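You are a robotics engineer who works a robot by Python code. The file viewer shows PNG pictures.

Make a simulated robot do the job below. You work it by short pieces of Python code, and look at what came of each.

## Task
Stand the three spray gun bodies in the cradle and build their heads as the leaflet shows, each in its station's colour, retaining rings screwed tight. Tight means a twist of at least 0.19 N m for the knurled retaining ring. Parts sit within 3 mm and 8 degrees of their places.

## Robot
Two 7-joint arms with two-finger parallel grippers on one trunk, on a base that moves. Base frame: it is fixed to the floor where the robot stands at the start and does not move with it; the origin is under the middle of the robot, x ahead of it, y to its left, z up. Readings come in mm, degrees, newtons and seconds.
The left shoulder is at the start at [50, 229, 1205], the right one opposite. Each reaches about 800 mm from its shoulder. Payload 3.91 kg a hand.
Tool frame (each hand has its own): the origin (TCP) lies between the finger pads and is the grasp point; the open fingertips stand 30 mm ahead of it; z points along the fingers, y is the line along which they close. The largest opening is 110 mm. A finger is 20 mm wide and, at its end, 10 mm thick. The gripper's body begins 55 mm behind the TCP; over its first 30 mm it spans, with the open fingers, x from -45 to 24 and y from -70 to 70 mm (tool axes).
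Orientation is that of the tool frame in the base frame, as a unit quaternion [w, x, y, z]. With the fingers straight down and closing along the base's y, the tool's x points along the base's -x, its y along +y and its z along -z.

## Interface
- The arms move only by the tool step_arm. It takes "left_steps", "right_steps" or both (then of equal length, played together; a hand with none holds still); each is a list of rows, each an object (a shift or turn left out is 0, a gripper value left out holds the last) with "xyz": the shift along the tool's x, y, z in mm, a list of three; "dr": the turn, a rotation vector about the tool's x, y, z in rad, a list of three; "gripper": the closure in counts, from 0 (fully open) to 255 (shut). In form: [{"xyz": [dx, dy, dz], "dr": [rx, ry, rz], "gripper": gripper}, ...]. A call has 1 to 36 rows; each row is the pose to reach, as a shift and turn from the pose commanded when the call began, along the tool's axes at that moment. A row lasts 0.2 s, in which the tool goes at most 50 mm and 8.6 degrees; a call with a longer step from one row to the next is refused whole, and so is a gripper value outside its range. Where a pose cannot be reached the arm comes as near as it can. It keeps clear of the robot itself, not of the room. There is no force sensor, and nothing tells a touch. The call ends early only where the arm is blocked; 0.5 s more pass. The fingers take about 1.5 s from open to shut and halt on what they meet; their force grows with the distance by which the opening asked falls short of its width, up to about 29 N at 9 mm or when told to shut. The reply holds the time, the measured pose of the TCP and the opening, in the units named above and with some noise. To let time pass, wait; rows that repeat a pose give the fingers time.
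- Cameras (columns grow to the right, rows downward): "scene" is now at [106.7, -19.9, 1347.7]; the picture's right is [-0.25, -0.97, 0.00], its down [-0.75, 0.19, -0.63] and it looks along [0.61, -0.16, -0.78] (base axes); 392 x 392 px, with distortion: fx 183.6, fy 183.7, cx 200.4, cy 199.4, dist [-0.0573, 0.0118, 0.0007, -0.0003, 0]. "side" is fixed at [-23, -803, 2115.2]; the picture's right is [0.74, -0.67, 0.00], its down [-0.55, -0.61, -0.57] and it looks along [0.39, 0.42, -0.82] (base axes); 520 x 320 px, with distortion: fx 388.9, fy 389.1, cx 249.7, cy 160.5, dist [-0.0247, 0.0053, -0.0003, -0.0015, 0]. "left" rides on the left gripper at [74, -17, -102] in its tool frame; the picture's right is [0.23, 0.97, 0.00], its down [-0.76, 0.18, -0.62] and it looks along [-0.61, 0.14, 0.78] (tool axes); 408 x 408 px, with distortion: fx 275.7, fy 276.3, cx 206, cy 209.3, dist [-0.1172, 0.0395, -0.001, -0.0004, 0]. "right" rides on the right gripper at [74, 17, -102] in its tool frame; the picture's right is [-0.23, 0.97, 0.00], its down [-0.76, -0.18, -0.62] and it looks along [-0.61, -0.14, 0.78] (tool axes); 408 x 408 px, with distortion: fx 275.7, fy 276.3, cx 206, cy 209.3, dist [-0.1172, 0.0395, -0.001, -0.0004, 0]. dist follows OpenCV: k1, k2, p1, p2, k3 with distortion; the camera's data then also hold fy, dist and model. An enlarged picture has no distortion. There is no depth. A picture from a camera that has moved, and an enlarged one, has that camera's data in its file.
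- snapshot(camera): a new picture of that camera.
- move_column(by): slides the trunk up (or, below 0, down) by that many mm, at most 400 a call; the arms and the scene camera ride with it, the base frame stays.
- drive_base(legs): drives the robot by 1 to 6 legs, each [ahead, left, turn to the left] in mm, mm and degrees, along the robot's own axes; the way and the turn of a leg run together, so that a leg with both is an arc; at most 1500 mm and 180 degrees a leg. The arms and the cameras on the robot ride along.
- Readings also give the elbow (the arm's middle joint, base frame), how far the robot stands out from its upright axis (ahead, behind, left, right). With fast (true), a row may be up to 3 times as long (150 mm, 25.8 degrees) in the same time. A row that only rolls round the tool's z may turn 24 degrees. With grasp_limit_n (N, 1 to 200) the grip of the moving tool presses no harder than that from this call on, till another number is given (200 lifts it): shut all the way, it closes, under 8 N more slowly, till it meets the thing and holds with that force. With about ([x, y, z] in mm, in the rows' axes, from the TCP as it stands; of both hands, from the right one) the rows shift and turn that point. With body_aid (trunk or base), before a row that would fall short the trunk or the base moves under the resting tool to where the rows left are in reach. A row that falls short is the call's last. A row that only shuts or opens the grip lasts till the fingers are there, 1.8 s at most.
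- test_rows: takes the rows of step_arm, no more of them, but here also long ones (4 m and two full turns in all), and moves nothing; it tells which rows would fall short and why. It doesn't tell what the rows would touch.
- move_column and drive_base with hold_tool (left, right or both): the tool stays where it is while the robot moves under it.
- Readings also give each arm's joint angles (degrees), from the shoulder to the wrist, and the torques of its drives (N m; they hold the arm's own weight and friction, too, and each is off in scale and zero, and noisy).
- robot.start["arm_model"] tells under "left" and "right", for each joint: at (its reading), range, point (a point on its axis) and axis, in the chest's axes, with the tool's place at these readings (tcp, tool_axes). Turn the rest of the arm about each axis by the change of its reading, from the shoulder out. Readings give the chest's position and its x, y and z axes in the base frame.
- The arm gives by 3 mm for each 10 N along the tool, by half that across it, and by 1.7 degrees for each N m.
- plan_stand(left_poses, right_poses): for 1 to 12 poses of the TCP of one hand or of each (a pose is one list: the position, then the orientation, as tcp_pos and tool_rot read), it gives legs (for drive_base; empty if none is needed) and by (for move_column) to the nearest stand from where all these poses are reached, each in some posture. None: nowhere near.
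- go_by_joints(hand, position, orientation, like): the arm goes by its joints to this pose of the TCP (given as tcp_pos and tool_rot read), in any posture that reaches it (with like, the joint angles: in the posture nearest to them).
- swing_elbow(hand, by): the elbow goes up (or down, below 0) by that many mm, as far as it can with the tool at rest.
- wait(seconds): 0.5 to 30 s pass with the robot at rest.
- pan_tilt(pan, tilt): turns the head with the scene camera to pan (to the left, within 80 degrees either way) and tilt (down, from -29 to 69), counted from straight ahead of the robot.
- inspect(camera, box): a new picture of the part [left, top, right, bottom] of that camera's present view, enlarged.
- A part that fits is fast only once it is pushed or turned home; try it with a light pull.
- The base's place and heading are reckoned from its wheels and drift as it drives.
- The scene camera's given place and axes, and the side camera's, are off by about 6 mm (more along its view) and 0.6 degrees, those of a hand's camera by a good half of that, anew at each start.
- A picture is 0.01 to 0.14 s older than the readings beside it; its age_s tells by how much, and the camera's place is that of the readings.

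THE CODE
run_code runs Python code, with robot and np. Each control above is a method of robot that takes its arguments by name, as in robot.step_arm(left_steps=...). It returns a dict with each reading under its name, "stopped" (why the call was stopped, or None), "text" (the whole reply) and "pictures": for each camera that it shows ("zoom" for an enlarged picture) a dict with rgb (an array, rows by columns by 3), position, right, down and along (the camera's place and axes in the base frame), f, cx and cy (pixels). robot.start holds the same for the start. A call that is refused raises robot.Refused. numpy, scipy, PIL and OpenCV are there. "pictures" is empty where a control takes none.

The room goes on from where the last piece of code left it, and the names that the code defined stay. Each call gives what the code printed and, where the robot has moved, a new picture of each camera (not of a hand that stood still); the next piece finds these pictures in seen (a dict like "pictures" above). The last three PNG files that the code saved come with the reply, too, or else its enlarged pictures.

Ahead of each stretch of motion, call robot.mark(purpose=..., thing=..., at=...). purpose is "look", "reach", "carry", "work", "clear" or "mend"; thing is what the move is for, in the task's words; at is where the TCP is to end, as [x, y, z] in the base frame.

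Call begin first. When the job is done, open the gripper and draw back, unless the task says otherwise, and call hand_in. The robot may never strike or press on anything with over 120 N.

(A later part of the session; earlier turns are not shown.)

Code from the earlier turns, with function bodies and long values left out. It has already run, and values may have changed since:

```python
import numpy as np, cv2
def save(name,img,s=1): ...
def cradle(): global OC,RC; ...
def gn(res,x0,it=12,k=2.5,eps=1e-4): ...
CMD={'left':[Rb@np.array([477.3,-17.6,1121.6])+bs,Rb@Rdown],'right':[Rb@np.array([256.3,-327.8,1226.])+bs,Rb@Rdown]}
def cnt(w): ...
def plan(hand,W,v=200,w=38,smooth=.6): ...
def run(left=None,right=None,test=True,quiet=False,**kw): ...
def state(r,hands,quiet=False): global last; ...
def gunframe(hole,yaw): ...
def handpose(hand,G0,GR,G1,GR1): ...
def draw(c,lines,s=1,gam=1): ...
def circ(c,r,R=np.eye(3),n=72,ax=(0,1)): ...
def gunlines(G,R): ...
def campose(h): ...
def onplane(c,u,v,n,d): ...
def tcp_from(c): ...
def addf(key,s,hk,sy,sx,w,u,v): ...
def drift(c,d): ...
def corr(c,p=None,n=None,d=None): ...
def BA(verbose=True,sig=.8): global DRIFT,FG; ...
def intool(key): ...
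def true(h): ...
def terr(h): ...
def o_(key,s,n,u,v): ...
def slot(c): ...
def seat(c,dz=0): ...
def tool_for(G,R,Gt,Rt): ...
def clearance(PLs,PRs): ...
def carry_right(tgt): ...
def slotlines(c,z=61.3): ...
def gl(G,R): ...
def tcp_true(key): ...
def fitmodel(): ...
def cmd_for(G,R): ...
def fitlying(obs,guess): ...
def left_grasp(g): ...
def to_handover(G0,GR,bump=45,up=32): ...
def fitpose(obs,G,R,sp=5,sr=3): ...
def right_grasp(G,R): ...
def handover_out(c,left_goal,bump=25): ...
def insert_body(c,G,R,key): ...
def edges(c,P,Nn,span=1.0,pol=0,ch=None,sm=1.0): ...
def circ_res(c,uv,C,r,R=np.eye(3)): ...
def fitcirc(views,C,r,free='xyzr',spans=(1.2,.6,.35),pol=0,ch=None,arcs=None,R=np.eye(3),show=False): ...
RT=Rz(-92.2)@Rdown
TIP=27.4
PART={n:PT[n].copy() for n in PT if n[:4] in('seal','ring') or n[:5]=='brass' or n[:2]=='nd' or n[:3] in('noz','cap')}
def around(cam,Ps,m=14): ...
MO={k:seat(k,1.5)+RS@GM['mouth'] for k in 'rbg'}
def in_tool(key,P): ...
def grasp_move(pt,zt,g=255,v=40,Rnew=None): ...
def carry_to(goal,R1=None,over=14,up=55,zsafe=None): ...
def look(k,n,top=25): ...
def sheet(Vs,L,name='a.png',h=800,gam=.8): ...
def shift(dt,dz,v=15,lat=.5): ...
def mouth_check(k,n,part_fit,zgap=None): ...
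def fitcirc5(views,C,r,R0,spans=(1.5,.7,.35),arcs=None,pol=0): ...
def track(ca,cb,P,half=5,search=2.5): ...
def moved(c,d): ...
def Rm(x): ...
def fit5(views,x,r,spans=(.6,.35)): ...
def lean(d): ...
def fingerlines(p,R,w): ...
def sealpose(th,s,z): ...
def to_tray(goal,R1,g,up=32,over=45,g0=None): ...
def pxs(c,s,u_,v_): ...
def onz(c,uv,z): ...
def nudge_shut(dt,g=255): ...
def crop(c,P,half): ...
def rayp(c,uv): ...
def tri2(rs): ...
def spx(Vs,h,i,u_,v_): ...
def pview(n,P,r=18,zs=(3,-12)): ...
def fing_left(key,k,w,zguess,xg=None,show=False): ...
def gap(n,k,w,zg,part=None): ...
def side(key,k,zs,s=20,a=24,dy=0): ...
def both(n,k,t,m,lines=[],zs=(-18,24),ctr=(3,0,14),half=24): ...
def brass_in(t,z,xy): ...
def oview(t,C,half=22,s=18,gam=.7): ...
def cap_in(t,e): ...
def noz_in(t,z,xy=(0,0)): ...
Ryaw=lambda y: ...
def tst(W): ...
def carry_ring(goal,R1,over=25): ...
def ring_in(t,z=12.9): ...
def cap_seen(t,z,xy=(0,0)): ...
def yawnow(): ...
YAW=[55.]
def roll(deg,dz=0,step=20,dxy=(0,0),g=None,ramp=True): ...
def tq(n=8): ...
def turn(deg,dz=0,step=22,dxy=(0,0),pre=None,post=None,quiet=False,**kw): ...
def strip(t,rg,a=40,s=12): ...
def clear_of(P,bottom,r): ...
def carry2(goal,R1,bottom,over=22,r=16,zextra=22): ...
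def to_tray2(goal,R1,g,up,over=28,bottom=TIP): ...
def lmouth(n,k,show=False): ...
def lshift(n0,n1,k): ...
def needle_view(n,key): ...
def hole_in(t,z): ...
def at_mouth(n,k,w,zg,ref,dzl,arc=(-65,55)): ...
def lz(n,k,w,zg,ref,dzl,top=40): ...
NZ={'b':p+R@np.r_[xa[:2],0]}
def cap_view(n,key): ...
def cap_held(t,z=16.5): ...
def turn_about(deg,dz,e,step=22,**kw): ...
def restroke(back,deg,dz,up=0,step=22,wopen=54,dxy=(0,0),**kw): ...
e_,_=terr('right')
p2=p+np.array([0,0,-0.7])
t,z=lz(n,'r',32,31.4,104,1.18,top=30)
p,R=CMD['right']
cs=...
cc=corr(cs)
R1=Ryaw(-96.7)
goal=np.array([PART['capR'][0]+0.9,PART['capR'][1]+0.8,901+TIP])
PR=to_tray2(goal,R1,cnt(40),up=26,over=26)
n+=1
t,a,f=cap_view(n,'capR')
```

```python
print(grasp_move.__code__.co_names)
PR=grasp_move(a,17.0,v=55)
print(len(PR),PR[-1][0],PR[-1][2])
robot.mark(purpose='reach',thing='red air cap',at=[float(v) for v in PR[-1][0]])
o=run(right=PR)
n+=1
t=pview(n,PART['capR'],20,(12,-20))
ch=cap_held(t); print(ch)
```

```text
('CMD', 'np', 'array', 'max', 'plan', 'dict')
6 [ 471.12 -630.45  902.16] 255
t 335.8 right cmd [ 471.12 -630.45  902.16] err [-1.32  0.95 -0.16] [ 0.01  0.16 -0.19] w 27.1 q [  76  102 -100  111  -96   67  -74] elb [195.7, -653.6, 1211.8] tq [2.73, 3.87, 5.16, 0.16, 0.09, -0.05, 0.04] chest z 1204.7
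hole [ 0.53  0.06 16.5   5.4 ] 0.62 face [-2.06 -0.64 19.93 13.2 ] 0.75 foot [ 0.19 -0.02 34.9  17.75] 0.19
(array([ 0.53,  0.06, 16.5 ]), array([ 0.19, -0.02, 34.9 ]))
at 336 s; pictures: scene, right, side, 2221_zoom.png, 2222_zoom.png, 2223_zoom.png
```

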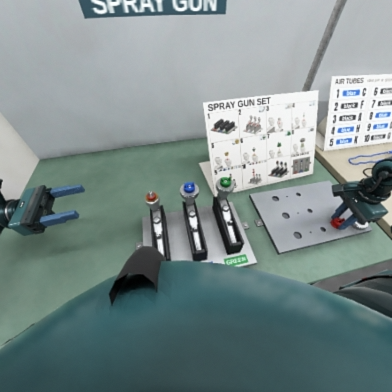

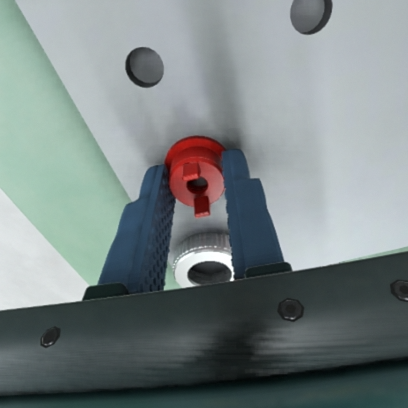

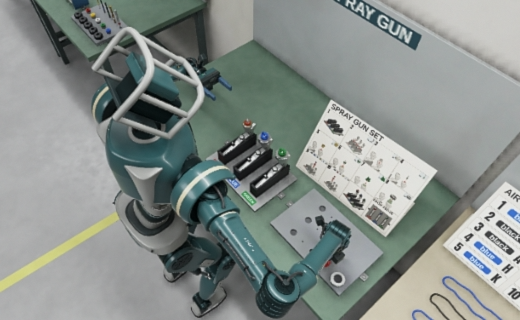

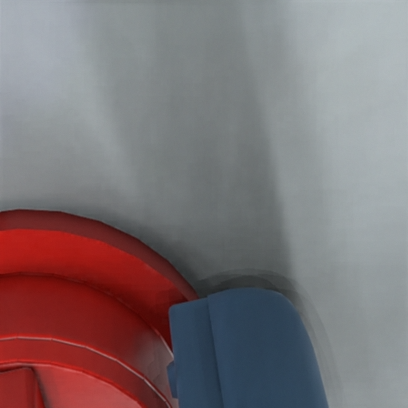

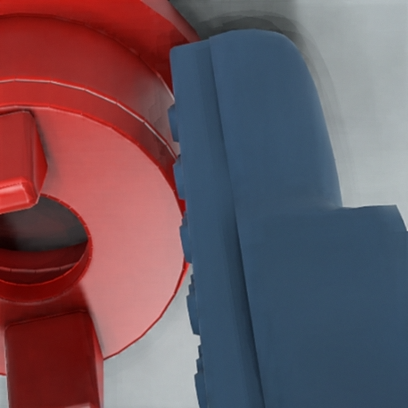

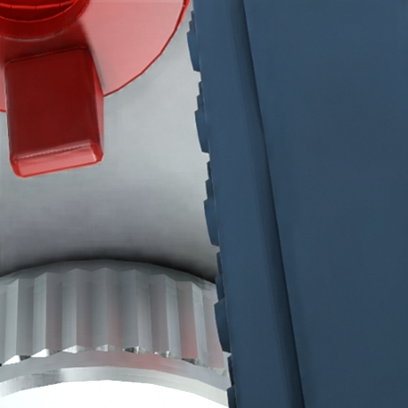

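```python
ca=np.array([0.35,0.0,16.5])
goal=np.array([607.85,-97.15,MO['r'][2]+15+35])
PR=carry2(goal,RT,35,over=22,zextra=18,r=18)
print(len(PR)); 
for r_ in PR[:4]+PR[-6:]: print(np.round(r_[0],1),r_[2])
robot.mark(purpose='carry',thing='red air cap',at=[float(v) for v in goal])
o=run(right=PR)
n+=1
t,z=lz(n,'r',27.1,49,104,1.18,top=50)
nz=noz_in(t,z); print(nz)
ch=cap_held(t)
save('a.png',side('L%d'%n,'r',(-8,52),16))
```

```text
clearance over built heads [16.7, 15.7]
22
[ 471.1 -630.4  905.1] 255
[ 471.1 -630.3  914.2] 255
[ 471.6 -628.   933.7] 255
[ 476.9 -613.6  955.9] 255
[ 607.3 -132.1 1076.1] 255
[ 607.8 -109.4 1070.1] 255
[ 607.8  -98.6 1062.5] 255
[ 607.8  -97.1 1054.3] 255
[ 607.8  -97.1 1048.9] 255
[ 607.8  -97.1 1047. ] 255
t 340.6 right cmd [ 607.85  -97.15 1047.02] err [-0.15 -0.45  0.08] [-0.24  0.09 -0.23] w 27.1 q [ 92  11 -86  94 -88  94  -5] elb [550.2, -392.7, 1213.5] tq [12.29, 0.65, 5.74, -0.41, -0.01, -0.11, 0.04] chest z 1206.1
left shift (array([0., 0.]), 0.99) [49.5 49.6] mouth z 50.88
brass foot [ 1.06  0.01 50.88 15.5 ] 0.37 120
band foot [ 1.58  0.09 47.78 11.  ] 1.32 78
(array([ 1.58,  0.09, 47.78]), array([ 1.06,  0.01, 50.88]))
hole [ 0.5  -0.23 16.5   5.4 ] 2.06 face [-0.05 -0.13 17.42 13.2 ] 0.34 foot [ 0.25 -0.   34.9  17.75] 0.37
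at 341 s; pictures: scene, right, side, a.png
```

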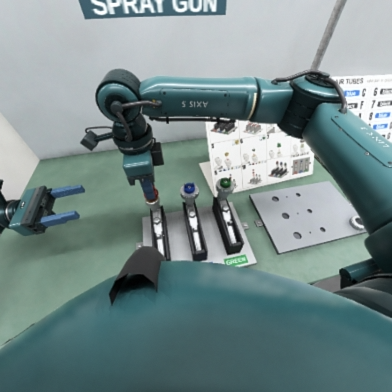

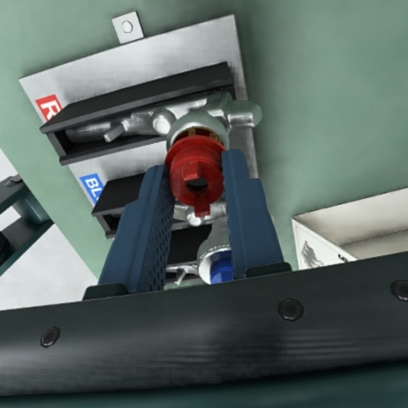

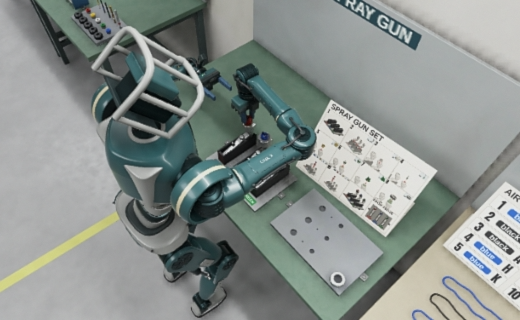

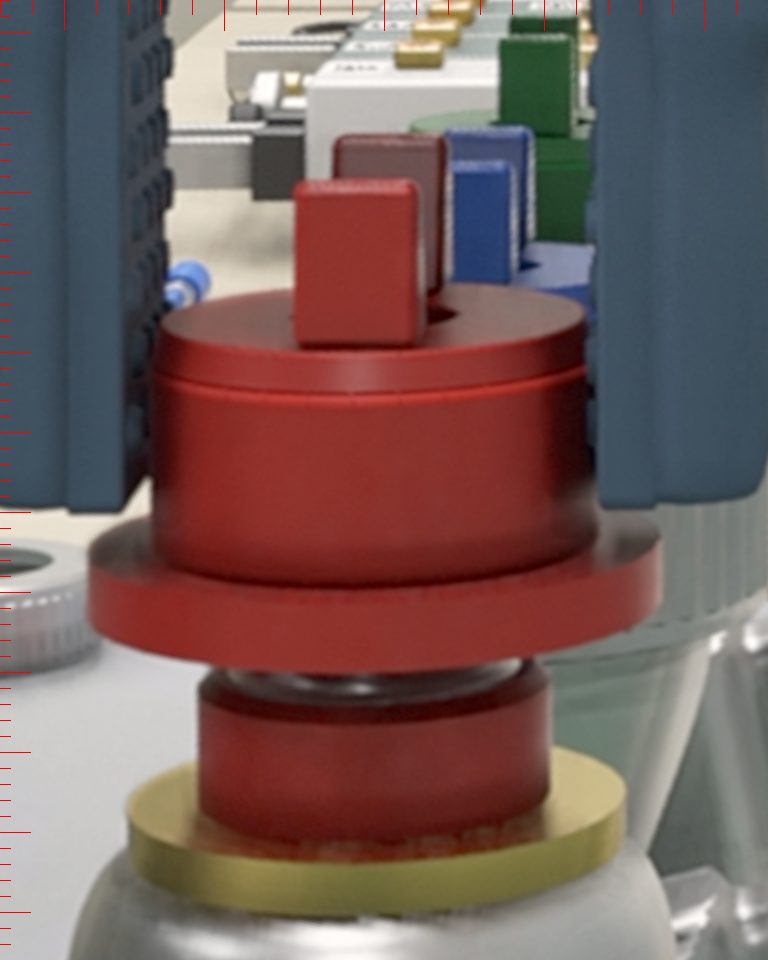

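```python
PR=shift([0.65,0.0],12.5,v=22,lat=.15)
print(len(PR),PR[-1][0])
robot.mark(purpose='carry',thing='red air cap',at=[float(v) for v in PR[-1][0]])
o=run(right=PR)
n+=1
t,z=lz(n,'r',27.1,38.3,104,1.18,top=40)
ch=cap_held(t)
save('a.png',side('L%d'%n,'r',(-10,42),16))
```

```text
5 [ 607.87  -96.5  1034.52]
t 341.7 right cmd [ 607.87  -96.5  1034.52] err [ 0.03 -0.3   1.98] [-0.24  0.09 -0.23] w 27.1 q [ 90  11 -87  94 -89  93  -5] elb [548.1, -388.5, 1210.1] tq [11.18, 0.41, 5.0, -0.46, 0.03, -0.09, -0.02] chest z 1206.2
left shift (array([-0.05, -0.05]), 1.0) [37.4 37.6] mouth z 38.88
hole [ 0.5  -0.24 16.5   5.4 ] 2.18 face [-0.34 -0.18 17.75 13.2 ] 0.34 foot [ 0.22  0.   34.9  17.75] 0.34
at 342 s; pictures: scene, right, side, a.png
```

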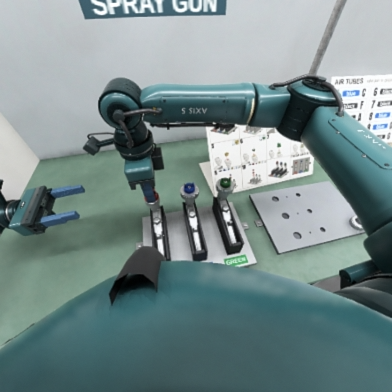

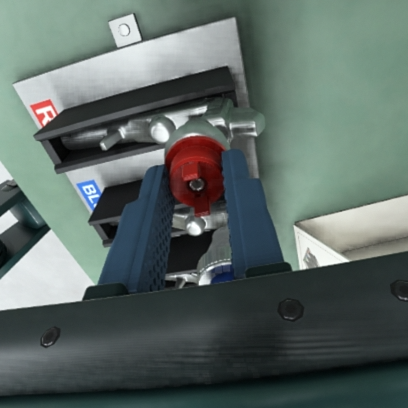

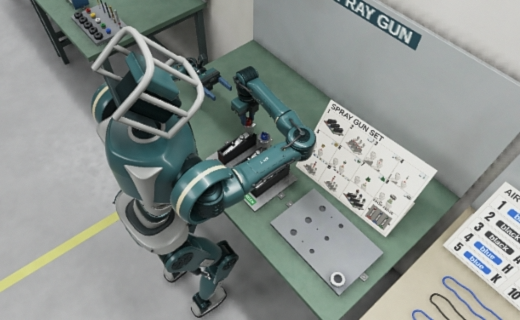

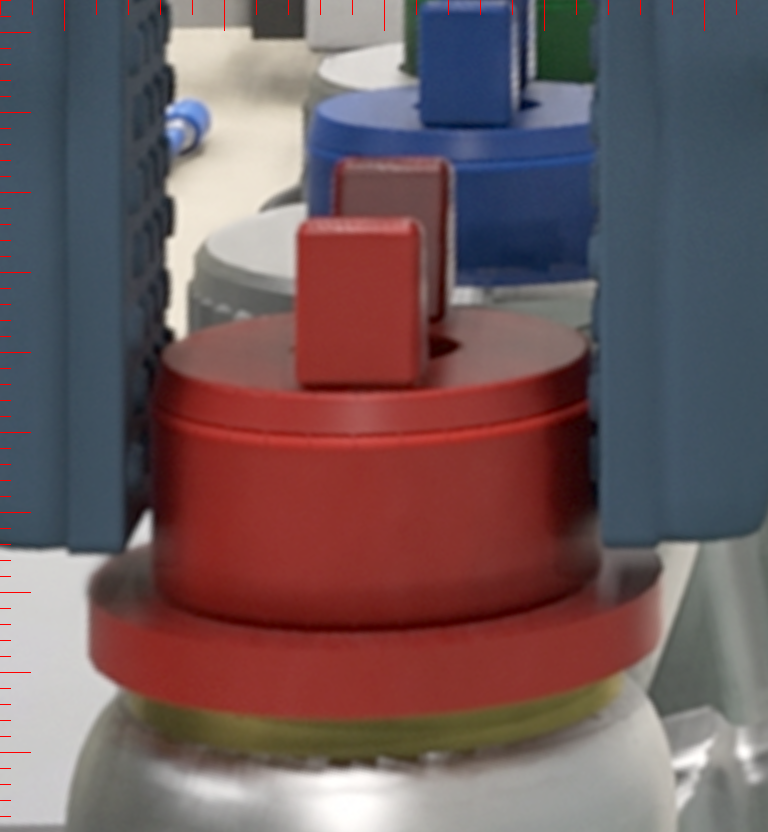

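```python
p,R=CMD['right']
robot.mark(purpose='clear',thing='red air cap',at=[float(v) for v in p])
o=run(right=[(p,R,cnt(38))])
n+=1
t,z=lz(n,'r',38,38.3,104,1.18,top=40)
cs_=cap_seen(t,z-21.4); print(cs_)
save('a.png',side('L%d'%n,'r',(-10,42),16))
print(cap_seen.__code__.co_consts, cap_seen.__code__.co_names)
```

```text
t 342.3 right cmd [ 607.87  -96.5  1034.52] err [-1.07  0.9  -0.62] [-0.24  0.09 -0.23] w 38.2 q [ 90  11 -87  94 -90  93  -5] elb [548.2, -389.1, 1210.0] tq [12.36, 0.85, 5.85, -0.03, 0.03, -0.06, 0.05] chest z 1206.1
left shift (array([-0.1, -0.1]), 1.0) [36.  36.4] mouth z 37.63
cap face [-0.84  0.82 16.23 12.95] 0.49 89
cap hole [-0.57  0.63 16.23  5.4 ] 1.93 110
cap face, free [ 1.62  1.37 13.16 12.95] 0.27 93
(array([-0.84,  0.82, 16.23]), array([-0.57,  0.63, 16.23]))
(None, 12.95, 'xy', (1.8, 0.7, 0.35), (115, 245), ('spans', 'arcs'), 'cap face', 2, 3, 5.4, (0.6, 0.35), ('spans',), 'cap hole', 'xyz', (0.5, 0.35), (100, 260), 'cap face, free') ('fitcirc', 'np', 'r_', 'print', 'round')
at 342 s; pictures: scene, right, side, a.png
```

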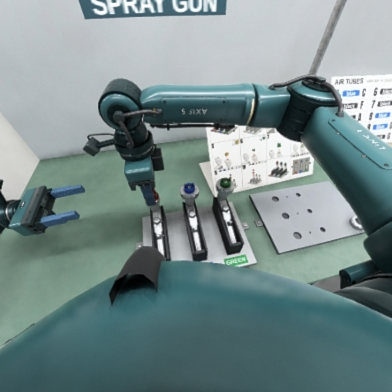

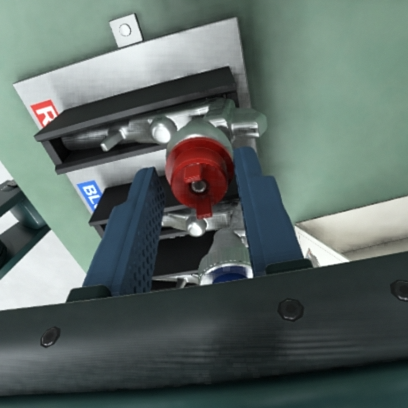

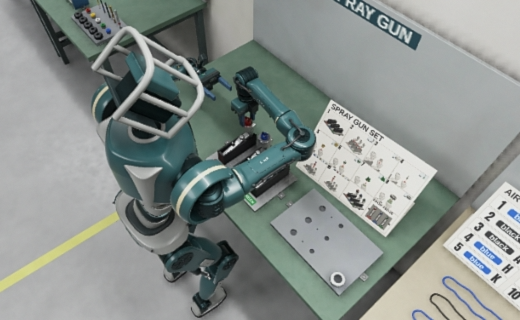

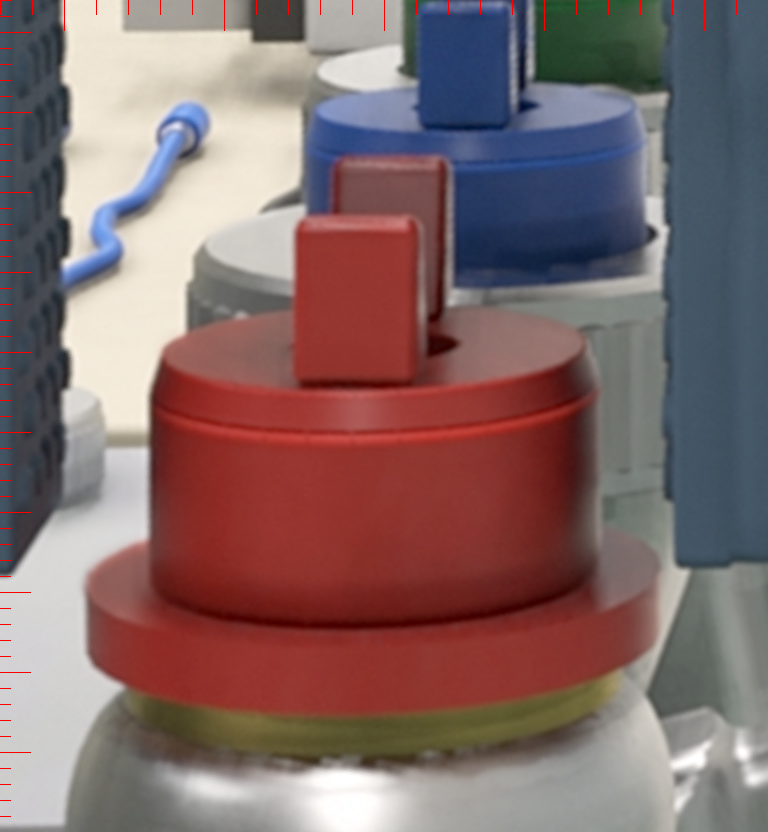

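```python
p,R=CMD['right']
CAPRD=np.array([607.87,-96.5,1034.5])
R1=Ryaw(-30)
goal=np.array([PART['ring1'][0]+0.7,PART['ring1'][1]+0.6,896+TIP])
PR=to_tray2(goal,R1,cnt(64),up=30,over=26)
for r_ in PR: print(np.round(r_[0],1),round(r_[2]), round(float(np.degrees(np.arctan2(-r_[1][1,0],-r_[1][0,0]))),1))
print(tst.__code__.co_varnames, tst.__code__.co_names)
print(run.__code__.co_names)
```

```text
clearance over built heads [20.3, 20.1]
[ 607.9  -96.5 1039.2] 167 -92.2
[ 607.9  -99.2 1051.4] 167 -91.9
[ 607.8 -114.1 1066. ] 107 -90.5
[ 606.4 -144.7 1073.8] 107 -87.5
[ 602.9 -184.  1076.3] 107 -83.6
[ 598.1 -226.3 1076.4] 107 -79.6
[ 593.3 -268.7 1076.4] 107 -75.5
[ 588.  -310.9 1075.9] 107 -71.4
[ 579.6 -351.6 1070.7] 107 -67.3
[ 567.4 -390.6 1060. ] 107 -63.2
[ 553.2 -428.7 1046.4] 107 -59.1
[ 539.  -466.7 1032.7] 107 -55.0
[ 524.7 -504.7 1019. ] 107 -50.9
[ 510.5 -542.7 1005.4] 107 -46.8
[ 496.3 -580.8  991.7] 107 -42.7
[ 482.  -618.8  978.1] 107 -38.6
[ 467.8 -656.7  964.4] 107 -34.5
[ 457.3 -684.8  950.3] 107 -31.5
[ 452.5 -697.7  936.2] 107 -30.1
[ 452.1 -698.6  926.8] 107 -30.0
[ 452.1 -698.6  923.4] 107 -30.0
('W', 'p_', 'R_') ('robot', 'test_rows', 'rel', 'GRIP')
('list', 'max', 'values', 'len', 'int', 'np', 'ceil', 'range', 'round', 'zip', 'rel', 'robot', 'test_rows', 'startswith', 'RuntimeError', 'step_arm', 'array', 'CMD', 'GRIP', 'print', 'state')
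at 342 s; pictures: none, as the robot has not moved
```

```python
robot.mark(purpose='reach',thing='retaining ring',at=[float(v) for v in goal])
o=run(right=PR)
BUILT=['g','b']
n+=1
t=pview(n,PART['ring1'],28,(3,-14))
e=in_tool('R%d'%n,PART['ring1']); print('expected',e)
f1=fitcirc([t],e,14.58,'xy',spans=(2,.8,.35)); print('hole',f1)
f2=fitcirc([t],f1[0][:3],22.52,'xy',spans=(1,.6,.35)); print('face',f2)
f3=fitcirc([t],f2[0][:3],22.52,'xyz',spans=(.6,.35)); print('face free',f3)
sheet([t],[circ(f1[0][:3],14.58),circ(f2[0][:3],22.52)],'a.png')
```

```text
t 346.9 right cmd [ 452.13 -698.65  923.4 ] err [-0.93 -0.85 -0.  ] [ 0.14  0.08 -0.13] w 64.0 q [  75  106  -96  101  -90   70 -156] elb [175.6, -649.5, 1217.0] tq [2.03, 4.71, 5.48, -0.15, 0.02, 0.01, 0.1] chest z 1200.9
expected [-2.33  0.26 39.59]
hole (array([-1.17,  1.07, 39.59, 14.58]), np.float64(0.2637855578246428), 117)
face (array([-1.19,  1.07, 39.59, 22.52]), np.float64(0.36773990437104237), 119)
face free (array([-1.25,  1.06, 39.69, 22.52]), np.float64(0.31405542532853037), 120)
at 347 s; pictures: scene, right, side, a.png
```

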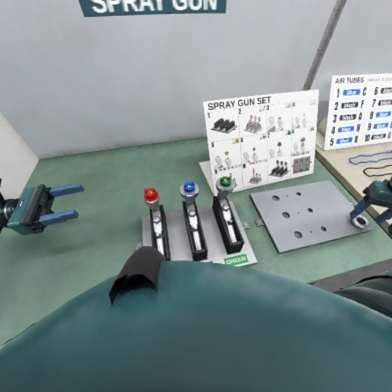

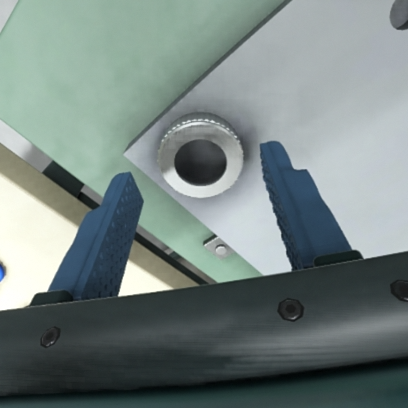

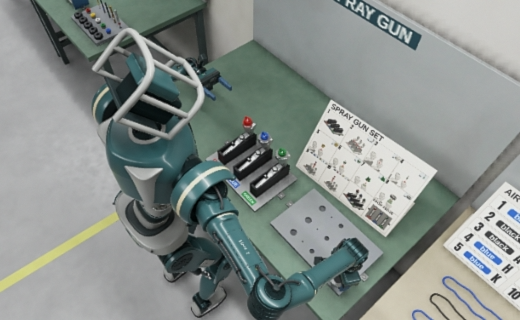

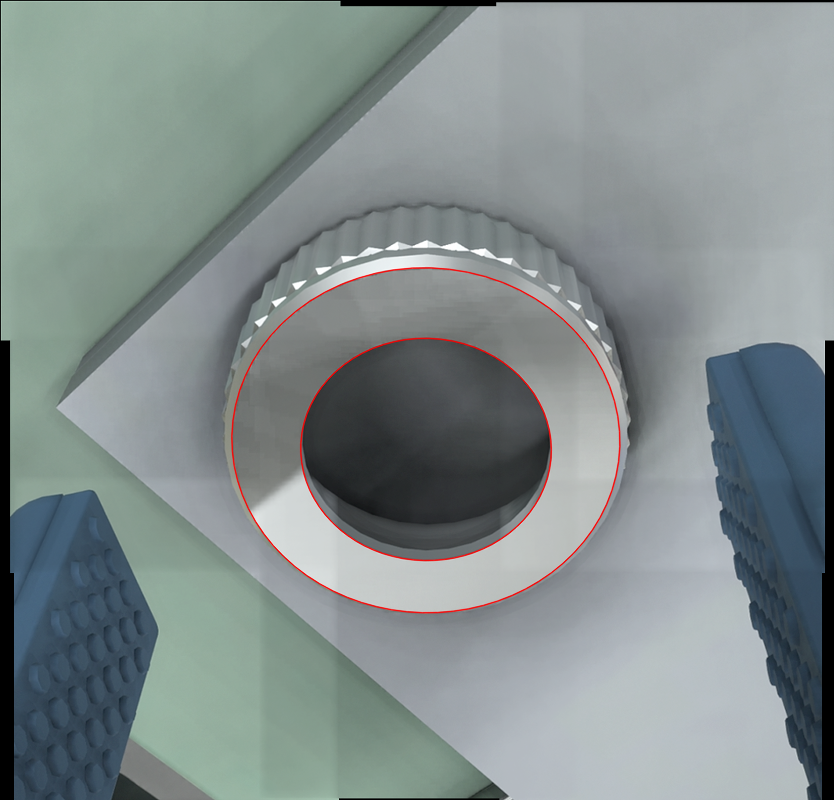

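```python
xo=np.array([-1.2,1.07,39.62])
PR=grasp_move(xo,14.2,v=55)
print(len(PR),PR[-1][0],PR[-1][2])
robot.mark(purpose='reach',thing='retaining ring',at=[float(v) for v in PR[-1][0]])
o=run(right=PR)
n+=1
t=pview(n,PART['ring1'],28,(3,-14))
rg=ring_in(t,13.5); print(rg)
```

```text
6 [ 453.71 -698.32  897.98] 255
t 349.1 right cmd [ 453.71 -698.32  897.98] err [-1.91 -0.08 -0.48] [ 0.06  0.22 -0.13] w 45.9 q [  73  104  -98   99  -90   65 -155] elb [184.3, -650.6, 1214.2] tq [2.34, 5.14, 5.25, -0.26, 0.07, 0.0, 0.04] chest z 1200.9
ring hole [-0.35 -0.18 13.71 14.58] 0.34 face [-0.19 -0.13 13.31 22.52] 0.28
[-0.19 -0.13 13.31]
at 349 s; pictures: scene, right, side, 2301_zoom.png, 2302_zoom.png, 2303_zoom.png
```

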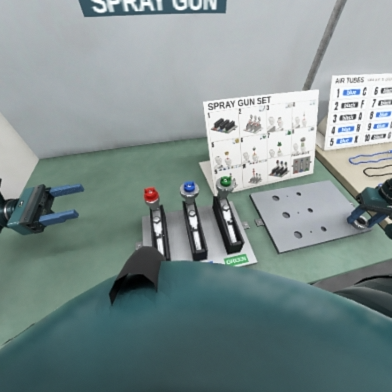

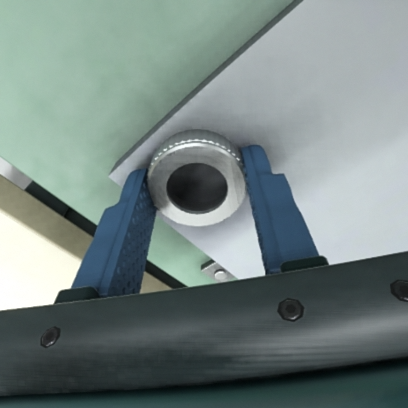

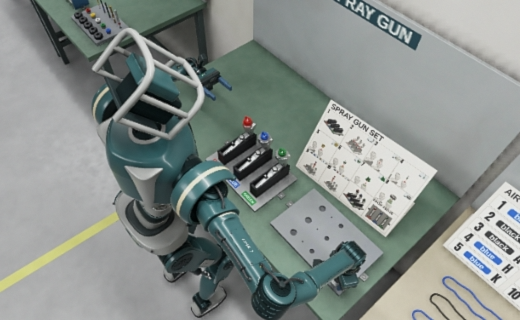

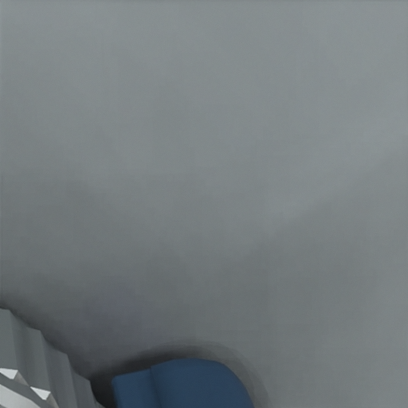

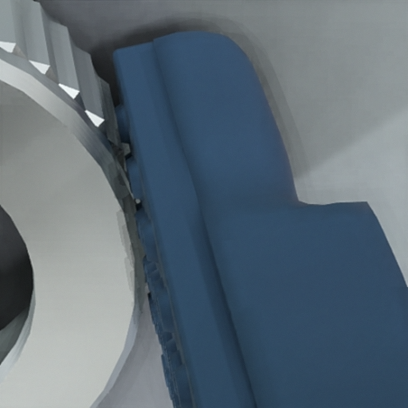

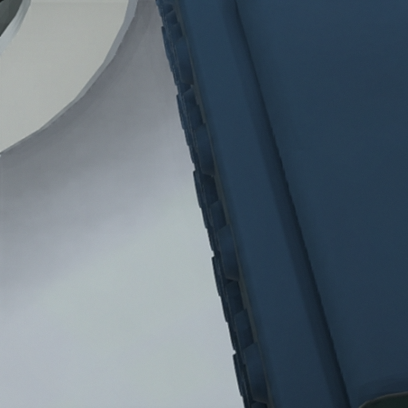

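```python
Y0=69.0
R1=Ryaw(Y0)
goal=np.array([607.85,-96.5,MO['r'][2]+34.5+rg[2]]); goal[:2]-=(R1@np.array([rg[0],rg[1],0]))[:2]
PR=carry2(goal,R1,rg[2]+18,over=26,zextra=18,r=37)
for r_ in PR: print(np.round(r_[0],1),round(r_[2]), round(float(np.degrees(np.arctan2(-r_[1][1,0],-r_[1][0,0]))),1), 'ring bottom over mouth',round(r_[0][2]-rg[2]-18-997,1),'dist',round(float(np.linalg.norm(r_[0][:2]-goal[:2])),1))
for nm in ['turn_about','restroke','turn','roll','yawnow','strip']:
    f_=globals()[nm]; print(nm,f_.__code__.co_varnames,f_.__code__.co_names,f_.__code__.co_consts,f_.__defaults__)
print(e_, YAW)
```

```text
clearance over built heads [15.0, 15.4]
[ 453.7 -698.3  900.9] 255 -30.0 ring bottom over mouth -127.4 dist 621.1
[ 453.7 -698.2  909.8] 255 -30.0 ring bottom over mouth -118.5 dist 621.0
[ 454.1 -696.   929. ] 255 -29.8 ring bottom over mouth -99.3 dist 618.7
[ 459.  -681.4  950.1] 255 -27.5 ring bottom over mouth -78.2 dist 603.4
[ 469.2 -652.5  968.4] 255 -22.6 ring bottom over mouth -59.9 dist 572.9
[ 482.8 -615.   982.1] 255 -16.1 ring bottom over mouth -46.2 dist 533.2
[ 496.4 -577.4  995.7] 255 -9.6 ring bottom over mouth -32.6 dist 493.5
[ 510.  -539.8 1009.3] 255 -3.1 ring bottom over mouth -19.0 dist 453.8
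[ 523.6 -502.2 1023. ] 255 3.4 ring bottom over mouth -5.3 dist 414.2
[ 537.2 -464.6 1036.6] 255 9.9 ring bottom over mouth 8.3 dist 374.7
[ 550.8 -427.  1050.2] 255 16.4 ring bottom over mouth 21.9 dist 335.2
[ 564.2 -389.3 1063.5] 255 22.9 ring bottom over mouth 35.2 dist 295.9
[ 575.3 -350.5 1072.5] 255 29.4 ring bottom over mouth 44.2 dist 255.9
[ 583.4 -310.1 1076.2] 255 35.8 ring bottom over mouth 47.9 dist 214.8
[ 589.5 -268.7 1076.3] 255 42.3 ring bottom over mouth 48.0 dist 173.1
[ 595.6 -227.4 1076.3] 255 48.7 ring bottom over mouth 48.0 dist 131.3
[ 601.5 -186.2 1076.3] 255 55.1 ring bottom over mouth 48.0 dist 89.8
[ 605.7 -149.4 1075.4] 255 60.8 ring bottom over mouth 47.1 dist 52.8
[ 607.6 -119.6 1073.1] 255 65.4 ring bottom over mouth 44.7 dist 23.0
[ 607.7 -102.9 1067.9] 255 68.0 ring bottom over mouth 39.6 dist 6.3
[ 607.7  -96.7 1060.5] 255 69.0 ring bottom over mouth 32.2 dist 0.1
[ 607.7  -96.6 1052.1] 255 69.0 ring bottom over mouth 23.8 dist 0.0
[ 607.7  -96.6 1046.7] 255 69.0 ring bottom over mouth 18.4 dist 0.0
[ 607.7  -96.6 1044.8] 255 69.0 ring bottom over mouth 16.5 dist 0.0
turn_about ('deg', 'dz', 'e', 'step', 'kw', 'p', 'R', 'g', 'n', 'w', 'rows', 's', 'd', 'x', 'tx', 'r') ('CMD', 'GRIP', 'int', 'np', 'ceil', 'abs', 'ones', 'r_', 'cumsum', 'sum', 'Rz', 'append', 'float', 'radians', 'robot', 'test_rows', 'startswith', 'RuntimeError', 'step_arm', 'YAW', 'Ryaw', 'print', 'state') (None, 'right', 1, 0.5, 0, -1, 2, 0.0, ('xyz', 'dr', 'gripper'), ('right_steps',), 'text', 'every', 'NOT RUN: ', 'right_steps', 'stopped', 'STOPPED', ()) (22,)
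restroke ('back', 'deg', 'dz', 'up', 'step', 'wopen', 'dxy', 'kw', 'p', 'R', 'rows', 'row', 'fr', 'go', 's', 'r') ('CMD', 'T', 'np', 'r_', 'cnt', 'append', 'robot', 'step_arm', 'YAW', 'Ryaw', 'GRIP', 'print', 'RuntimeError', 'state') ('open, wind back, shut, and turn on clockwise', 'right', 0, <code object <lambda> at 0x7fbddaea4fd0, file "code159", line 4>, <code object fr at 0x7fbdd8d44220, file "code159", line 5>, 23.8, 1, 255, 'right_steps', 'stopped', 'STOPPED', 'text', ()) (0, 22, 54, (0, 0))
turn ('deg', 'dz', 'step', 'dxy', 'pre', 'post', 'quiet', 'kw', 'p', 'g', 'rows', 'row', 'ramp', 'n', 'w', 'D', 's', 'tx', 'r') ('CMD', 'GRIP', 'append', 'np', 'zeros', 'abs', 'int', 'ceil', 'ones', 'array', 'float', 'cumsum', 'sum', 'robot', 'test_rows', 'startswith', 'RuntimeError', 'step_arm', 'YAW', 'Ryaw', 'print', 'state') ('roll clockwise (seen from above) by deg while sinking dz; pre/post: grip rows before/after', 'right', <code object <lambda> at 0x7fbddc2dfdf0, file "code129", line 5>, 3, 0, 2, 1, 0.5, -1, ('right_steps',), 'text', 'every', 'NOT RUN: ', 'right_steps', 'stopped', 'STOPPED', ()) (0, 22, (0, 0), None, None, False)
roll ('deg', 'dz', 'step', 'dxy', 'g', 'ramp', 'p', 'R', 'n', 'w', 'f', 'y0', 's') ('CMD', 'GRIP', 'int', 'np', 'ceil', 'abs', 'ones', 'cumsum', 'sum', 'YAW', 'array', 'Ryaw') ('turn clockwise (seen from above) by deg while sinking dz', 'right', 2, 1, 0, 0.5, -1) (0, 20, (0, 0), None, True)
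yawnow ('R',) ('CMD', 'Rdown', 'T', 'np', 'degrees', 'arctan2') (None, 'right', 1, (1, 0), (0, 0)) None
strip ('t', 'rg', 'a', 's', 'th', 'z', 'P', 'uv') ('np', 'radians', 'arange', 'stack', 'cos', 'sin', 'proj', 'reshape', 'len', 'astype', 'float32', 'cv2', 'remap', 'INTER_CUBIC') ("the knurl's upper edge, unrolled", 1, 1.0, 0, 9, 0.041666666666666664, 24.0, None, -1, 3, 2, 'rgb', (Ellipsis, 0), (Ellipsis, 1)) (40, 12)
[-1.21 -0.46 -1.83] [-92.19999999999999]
at 349 s; pictures: none, as the robot has not moved
```

```python
robot.mark(purpose='carry',thing='retaining ring',at=[float(v) for v in goal])
o=run(right=PR)
YAW[0]=Y0
n+=1
Vs=look('r',n,50)
t=intool('R%d'%n)
rg2=ring_in(t,13.4); print(rg2)
cs_=cap_seen(t,rg2[2]+12.5); print(cs_)
print(lshift(n,'r',104) if False else '')
save('a.png',side('L%d'%n,'r',(-8,52),12,36))
c_=cs_[0]
sheet([t],[circ(c_,12.95),circ(c_,5.4),circ(rg2,14.58),circ(rg2,22.52)],'b.png')
```

```text
t 354.4 right cmd [ 607.66  -96.63 1044.83] err [-0.26 -0.17 -0.43] [-0.19  0.28  0.06] w 45.9 q [  90   11  -85   94  -90   96 -166] elb [548.5, -387.3, 1207.2] tq [12.3, 0.4, 5.73, -0.51, 0.08, -0.01, 0.03] chest z 1206.0
ring hole [-0.19 -0.13 13.36 14.58] 0.22 face [-0.16 -0.12 13.25 22.52] 0.49
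[-0.16 -0.12 13.25]
cap face [-0.93 -0.44 25.75 12.95] 0.57 91
cap hole [-0.26 -0.41 25.75  5.4 ] 1.91 103
cap face, free [ 0.59 -0.09 23.71 12.95] 0.31 100
(array([-0.93, -0.44, 25.75]), array([-0.26, -0.41, 25.75]))
at 354 s; pictures: scene, right, side, a.png, b.png
```

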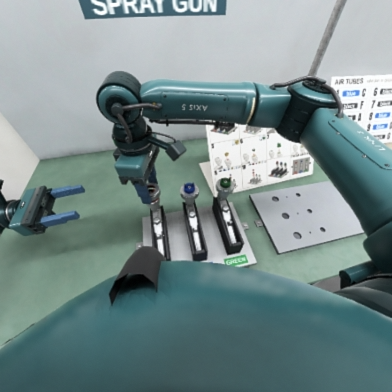

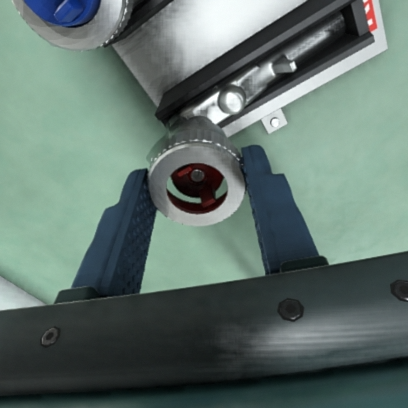

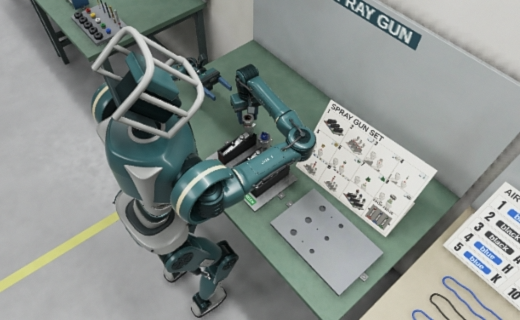

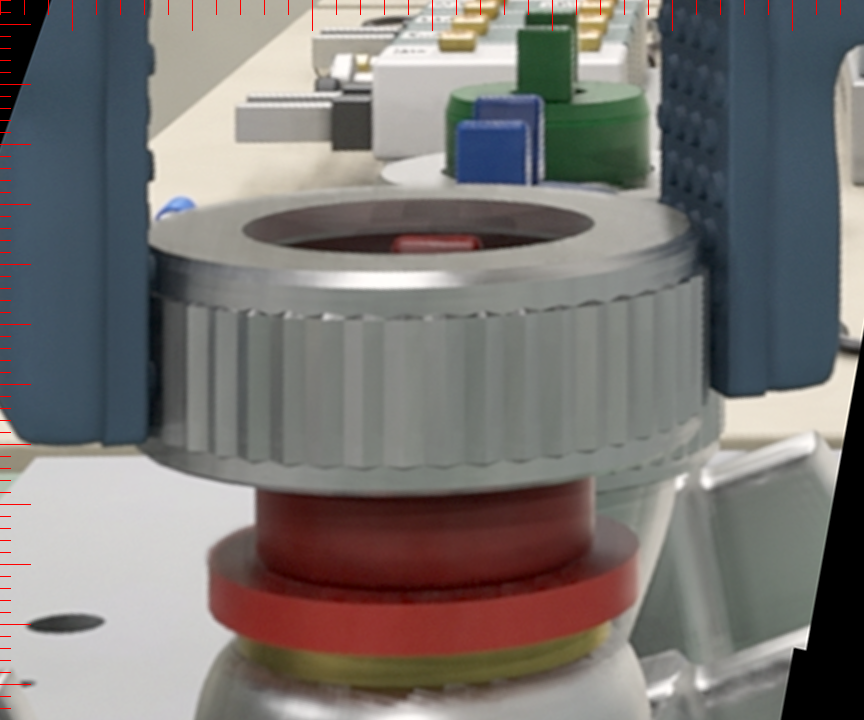

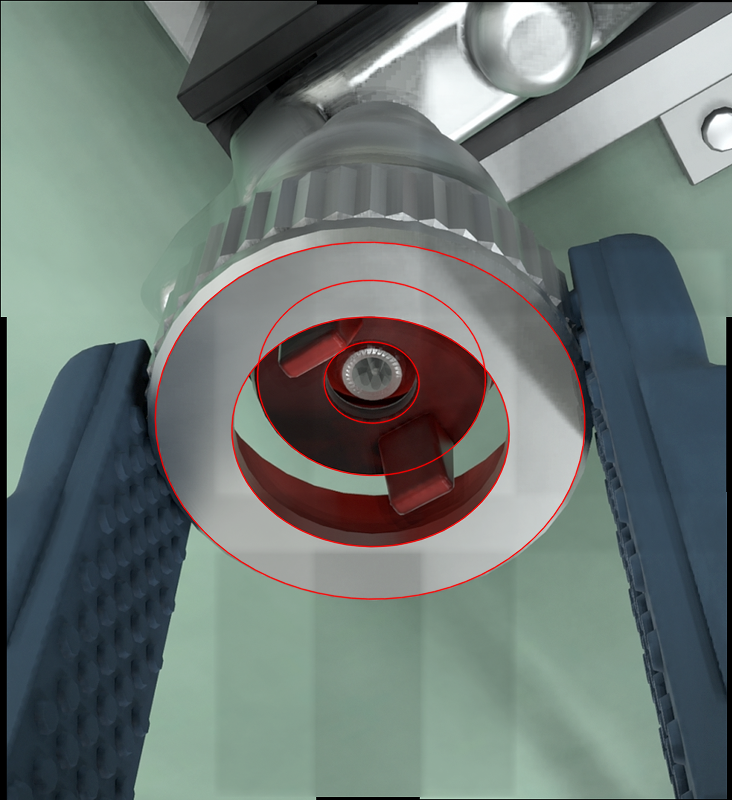

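```python
PR=shift([-0.35,-0.33],19.4,v=24,lat=.15)
print(len(PR),PR[-1][0])
robot.mark(purpose='carry',thing='retaining ring',at=[float(v) for v in PR[-1][0]])
o=run(right=PR)
n+=1
Vs=look('r',n,35)
t=intool('R%d'%n)
rg3=ring_in(t,13.3); print(rg3)
cs_=cap_seen(t,rg3[2]-6.25); print(cs_)
save('a.png',side('L%d'%n,'r',(-14,40),12,36))
c_=cs_[0]
sheet([t],[circ(c_,12.95),circ(c_,5.4),circ(rg3,14.58),circ(rg3,22.52)],'b.png')
```

```text
6 [ 608.1   -96.42 1025.43]
t 355.9 right cmd [ 608.1   -96.42 1025.43] err [-0.6  -0.28  1.27] [-0.13  0.19  0.06] w 45.9 q [  88   11  -86   94  -91   94 -167] elb [549.3, -392.3, 1196.8] tq [12.47, 0.83, 5.64, -0.3, 0.07, -0.04, -0.02] chest z 1206.0
ring hole [-0.68 -0.23 14.35 14.58] 0.49 face [-0.14 -0.1  13.21 22.52] 0.58
[-0.14 -0.1  13.21]
cap face [ 0.11 -0.24  6.96 12.95] 0.53 88
cap hole [ 0.68 -0.41  6.96  5.4 ] 1.8 95
cap face, free [ 1.51  0.06  5.34 12.95] 0.29 92
(array([ 0.11, -0.24,  6.96]), array([ 0.68, -0.41,  6.96]))
at 356 s; pictures: scene, right, side, a.png, b.png
```

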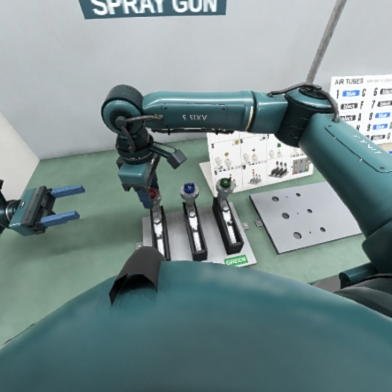

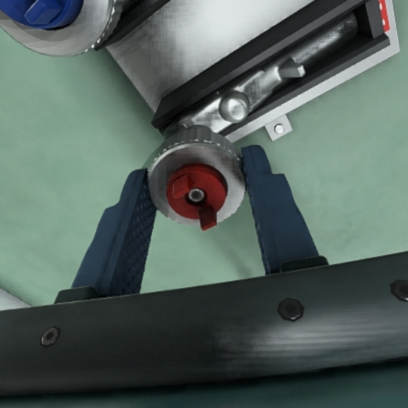

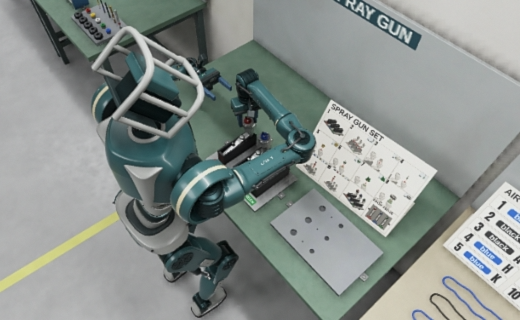

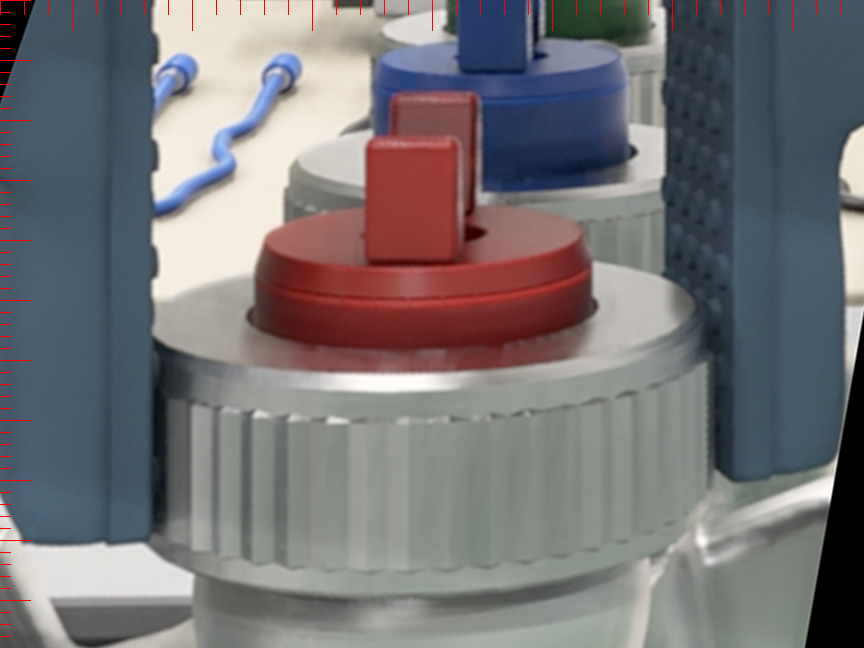

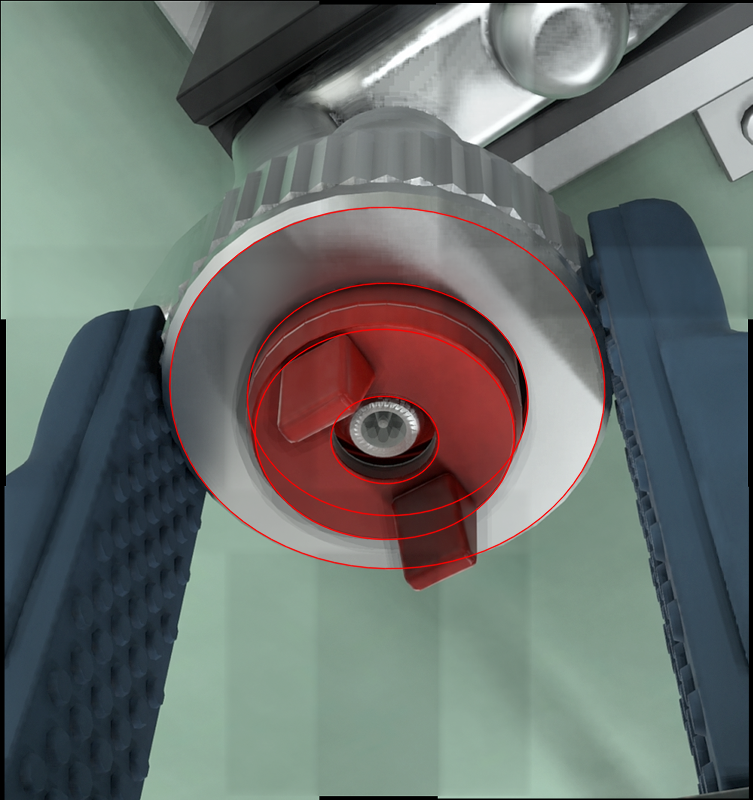

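```python
import dis
dis.dis(turn_about)
print(o['text'][o['text'].find('right joints allow'):][:80])
```

```text
ALL                     1
               LOAD_CONST               2 (1)
               BINARY_OP                0 (+)
               STORE_FAST               8 (n)
               LOAD_GLOBAL              6 (np)
               LOAD_ATTR               13 (ones + NULL|self)
               LOAD_FAST                8 (n)
               CALL                     1
               STORE_FAST               9 (w)
               LOAD_CONST               3 (0.5)
               COPY                     1
               LOAD_FAST                9 (w)
               LOAD_CONST               4 (0)
               STORE_SUBSCR
               LOAD_FAST                9 (w)
               LOAD_CONST               5 (-1)
               STORE_SUBSCR
               BUILD_LIST               0
               STORE_FAST              10 (rows)
               LOAD_GLOBAL              6 (np)
               LOAD_ATTR               14 (r_)
               LOAD_FAST                2 (e)
               LOAD_CONST               0 (None)
               LOAD_CONST               6 (2)
               BINARY_SLICE
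               LOAD_CONST               4 (0)
               BUILD_TUPLE              2
               BINARY_SUBSCR
               STORE_FAST               2 (e)

   3           LOAD_GLOBAL              6 (np)
               LOAD_ATTR               17 (cumsum + NULL|self)
               LOAD_FAST                9 (w)
               CALL                     1
               LOAD_FAST                9 (w)
               LOAD_ATTR               19 (sum + NULL|self)
               CALL                     0
               BINARY_OP               11 (/)
               GET_ITER
       L1:     FOR_ITER               118 (to L6)
               STORE_FAST              11 (s)

   4           LOAD_FAST                2 (e)
               LOAD_GLOBAL             21 (Rz + NULL)
               LOAD_FAST_LOAD_FAST     11 (deg, s)
               BINARY_OP                5 (*)
               CALL                     1
               LOAD_FAST                2 (e)
               BINARY_OP                4 (@)
               BINARY_OP               10 (-)
               LOAD_CONST               4 (0)
               LOAD_CONST               4 (0)
               LOAD_FAST_LOAD_FAST     27 (dz, s)
               BINARY_OP                5 (*)
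               BUILD_LIST               3
               BINARY_OP                0 (+)
               STORE_FAST_LOAD_FAST   202 (d, rows)
               LOAD_ATTR               23 (append + NULL|self)
               LOAD_FAST               12 (d)
               GET_ITER
               LOAD_FAST_AND_CLEAR     13 (x)
               SWAP                     2
       L2:     BUILD_LIST               0
               SWAP                     2
               GET_ITER
       L3:     FOR_ITER                14 (to L4)
               STORE_FAST              13 (x)
               LOAD_GLOBAL             25 (float + NULL)
               LOAD_FAST               13 (x)
               CALL                     1
               LIST_APPEND              2
               JUMP_BACKWARD           16 (to L3)
       L4:     END_FOR
               POP_TOP
       L5:     SWAP                     2
               STORE_FAST              13 (x)
               LOAD_CONST               7 (0.0)
               LOAD_CONST               7 (0.0)
               LOAD_GLOBAL             25 (float + NULL)
               LOAD_GLOBAL              6 (np)
               LOAD_ATTR               27 (radians + NULL|self)
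               LOAD_FAST_LOAD_FAST     11 (deg, s)
               BINARY_OP                5 (*)
               CALL                     1
               CALL                     1
               BUILD_LIST               3
               LOAD_GLOBAL              5 (int + NULL)
               LOAD_FAST                7 (g)
               CALL                     1
               LOAD_CONST               8 (('xyz', 'dr', 'gripper'))
               BUILD_CONST_KEY_MAP      3
               CALL                     1
               POP_TOP
               JUMP_BACKWARD          120 (to L1)

   3   L6:     END_FOR
               POP_TOP

   5           LOAD_GLOBAL             28 (robot)
               LOAD_ATTR               31 (test_rows + NULL|self)
               LOAD_FAST               10 (rows)
               LOAD_CONST               9 (('right_steps',))
               CALL_KW                  1
               LOAD_CONST              10 ('text')
               BINARY_SUBSCR
               STORE_FAST              14 (tx)

   6           LOAD_FAST               14 (tx)
               LOAD_ATTR               33 (startswith + NULL|self)
               LOAD_CONST              11 ('every')
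               CALL                     1
               TO_BOOL
               POP_JUMP_IF_TRUE        14 (to L7)
               LOAD_GLOBAL             35 (RuntimeError + NULL)
               LOAD_CONST              12 ('NOT RUN: ')
               LOAD_FAST               14 (tx)
               BINARY_OP                0 (+)
               CALL                     1
               RAISE_VARARGS            1

   7   L7:     LOAD_GLOBAL             28 (robot)
               LOAD_ATTR               36 (step_arm)
               PUSH_NULL
               LOAD_CONST              16 (())
               LOAD_CONST              13 ('right_steps')
               LOAD_FAST               10 (rows)
               BUILD_MAP                1
               LOAD_FAST                4 (kw)
               DICT_MERGE               1
               CALL_FUNCTION_EX         1
               STORE_FAST              15 (r)
               LOAD_GLOBAL             38 (YAW)
               LOAD_CONST               4 (0)
               COPY                     2
               COPY                     2
               BINARY_SUBSCR
               LOAD_FAST                0 (deg)
               BINARY_OP               23 (-=)
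               SWAP                     3
               SWAP                     2
               STORE_SUBSCR
               LOAD_FAST_LOAD_FAST     86 (p, R)
               LOAD_FAST_CHECK         12 (d)
               BINARY_OP                4 (@)
               BINARY_OP                0 (+)
               LOAD_GLOBAL             41 (Ryaw + NULL)
               LOAD_GLOBAL             38 (YAW)
               LOAD_CONST               4 (0)
               BINARY_SUBSCR
               CALL                     1
               BUILD_LIST               2
               LOAD_GLOBAL              0 (CMD)
               LOAD_CONST               1 ('right')
               STORE_SUBSCR

   8           LOAD_FAST               15 (r)
               LOAD_CONST              14 ('stopped')
               BINARY_SUBSCR
               TO_BOOL
               POP_JUMP_IF_FALSE       26 (to L8)
               LOAD_GLOBAL             43 (print + NULL)
               LOAD_CONST              15 ('STOPPED')
               LOAD_FAST               15 (r)
               LOAD_CONST              10 ('text')
               BINARY_SUBSCR
               CALL                     2
               POP_TOP
               LOAD_GLOBAL             35 (RuntimeError + NULL)
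               LOAD_CONST              14 ('stopped')
               CALL                     1
               RAISE_VARARGS            1

   9   L8:     LOAD_GLOBAL             45 (state + NULL)
               LOAD_FAST               15 (r)
               LOAD_CONST               1 ('right')
               BUILD_LIST               1
               CALL                     2
               POP_TOP
               LOAD_FAST               15 (r)
               RETURN_VALUE

  --   L9:     SWAP                     2
               POP_TOP

   4           SWAP                     2
               STORE_FAST              13 (x)
               RERAISE                  0
ExceptionTable:
  L2 to L5 -> L9 [5]
right joints allow a turn about the tool's z of: [340.0, 0.0]
trunk travel left
at 356 s; pictures: none, as the robot has not moved
```

```python
p,R=CMD['right']
robot.mark(purpose='work',thing='retaining ring',at=[float(p[0]),float(p[1]),float(p[2]-1.9)])
o=turn_about(335,1.9,np.array([-0.05,0.0]),grasp_limit_n=12)
n+=1
Vs=look('r',n,35)
t=intool('R%d'%n)
rg3=ring_in(t,13.3); print(rg3)
cs_=cap_seen(t,rg3[2]-7.7); print(cs_)
save('a.png',side('L%d'%n,'r',(-14,40),12,36))
print(o['text'][o['text'].find('right joints allow'):][:62], YAW)
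```

```text
t 359.7 right cmd [ 608.12  -96.43 1023.53] err [-0.82  0.13  2.17] [ 0.    0.   -0.03] w 46.5 q [ 85  11 -82  94 -95  97 168] elb [548.2, -388.8, 1183.0] tq [11.25, 0.2, 5.22, 0.04, -0.02, 0.03, 0.11] chest z 1206.5
ring hole [ 0.81  0.67 10.79 14.58] 1.08 face [-0.14 -0.11 13.21 22.52] 0.32
[-0.14 -0.11 13.21]
cap face [ 0.19 -0.08  5.51 12.95] 0.39 90
cap hole [ 0.53 -0.02  5.51  5.4 ] 0.88 114
cap face, free [ 1.79  0.31  3.7  12.95] 0.23 93
(array([ 0.19, -0.08,  5.51]), array([ 0.53, -0.02,  5.51]))
right joints allow a turn about the tool's z of: [0.0, -340.0] [-266.0]
at 360 s; pictures: scene, right, side, a.png
```

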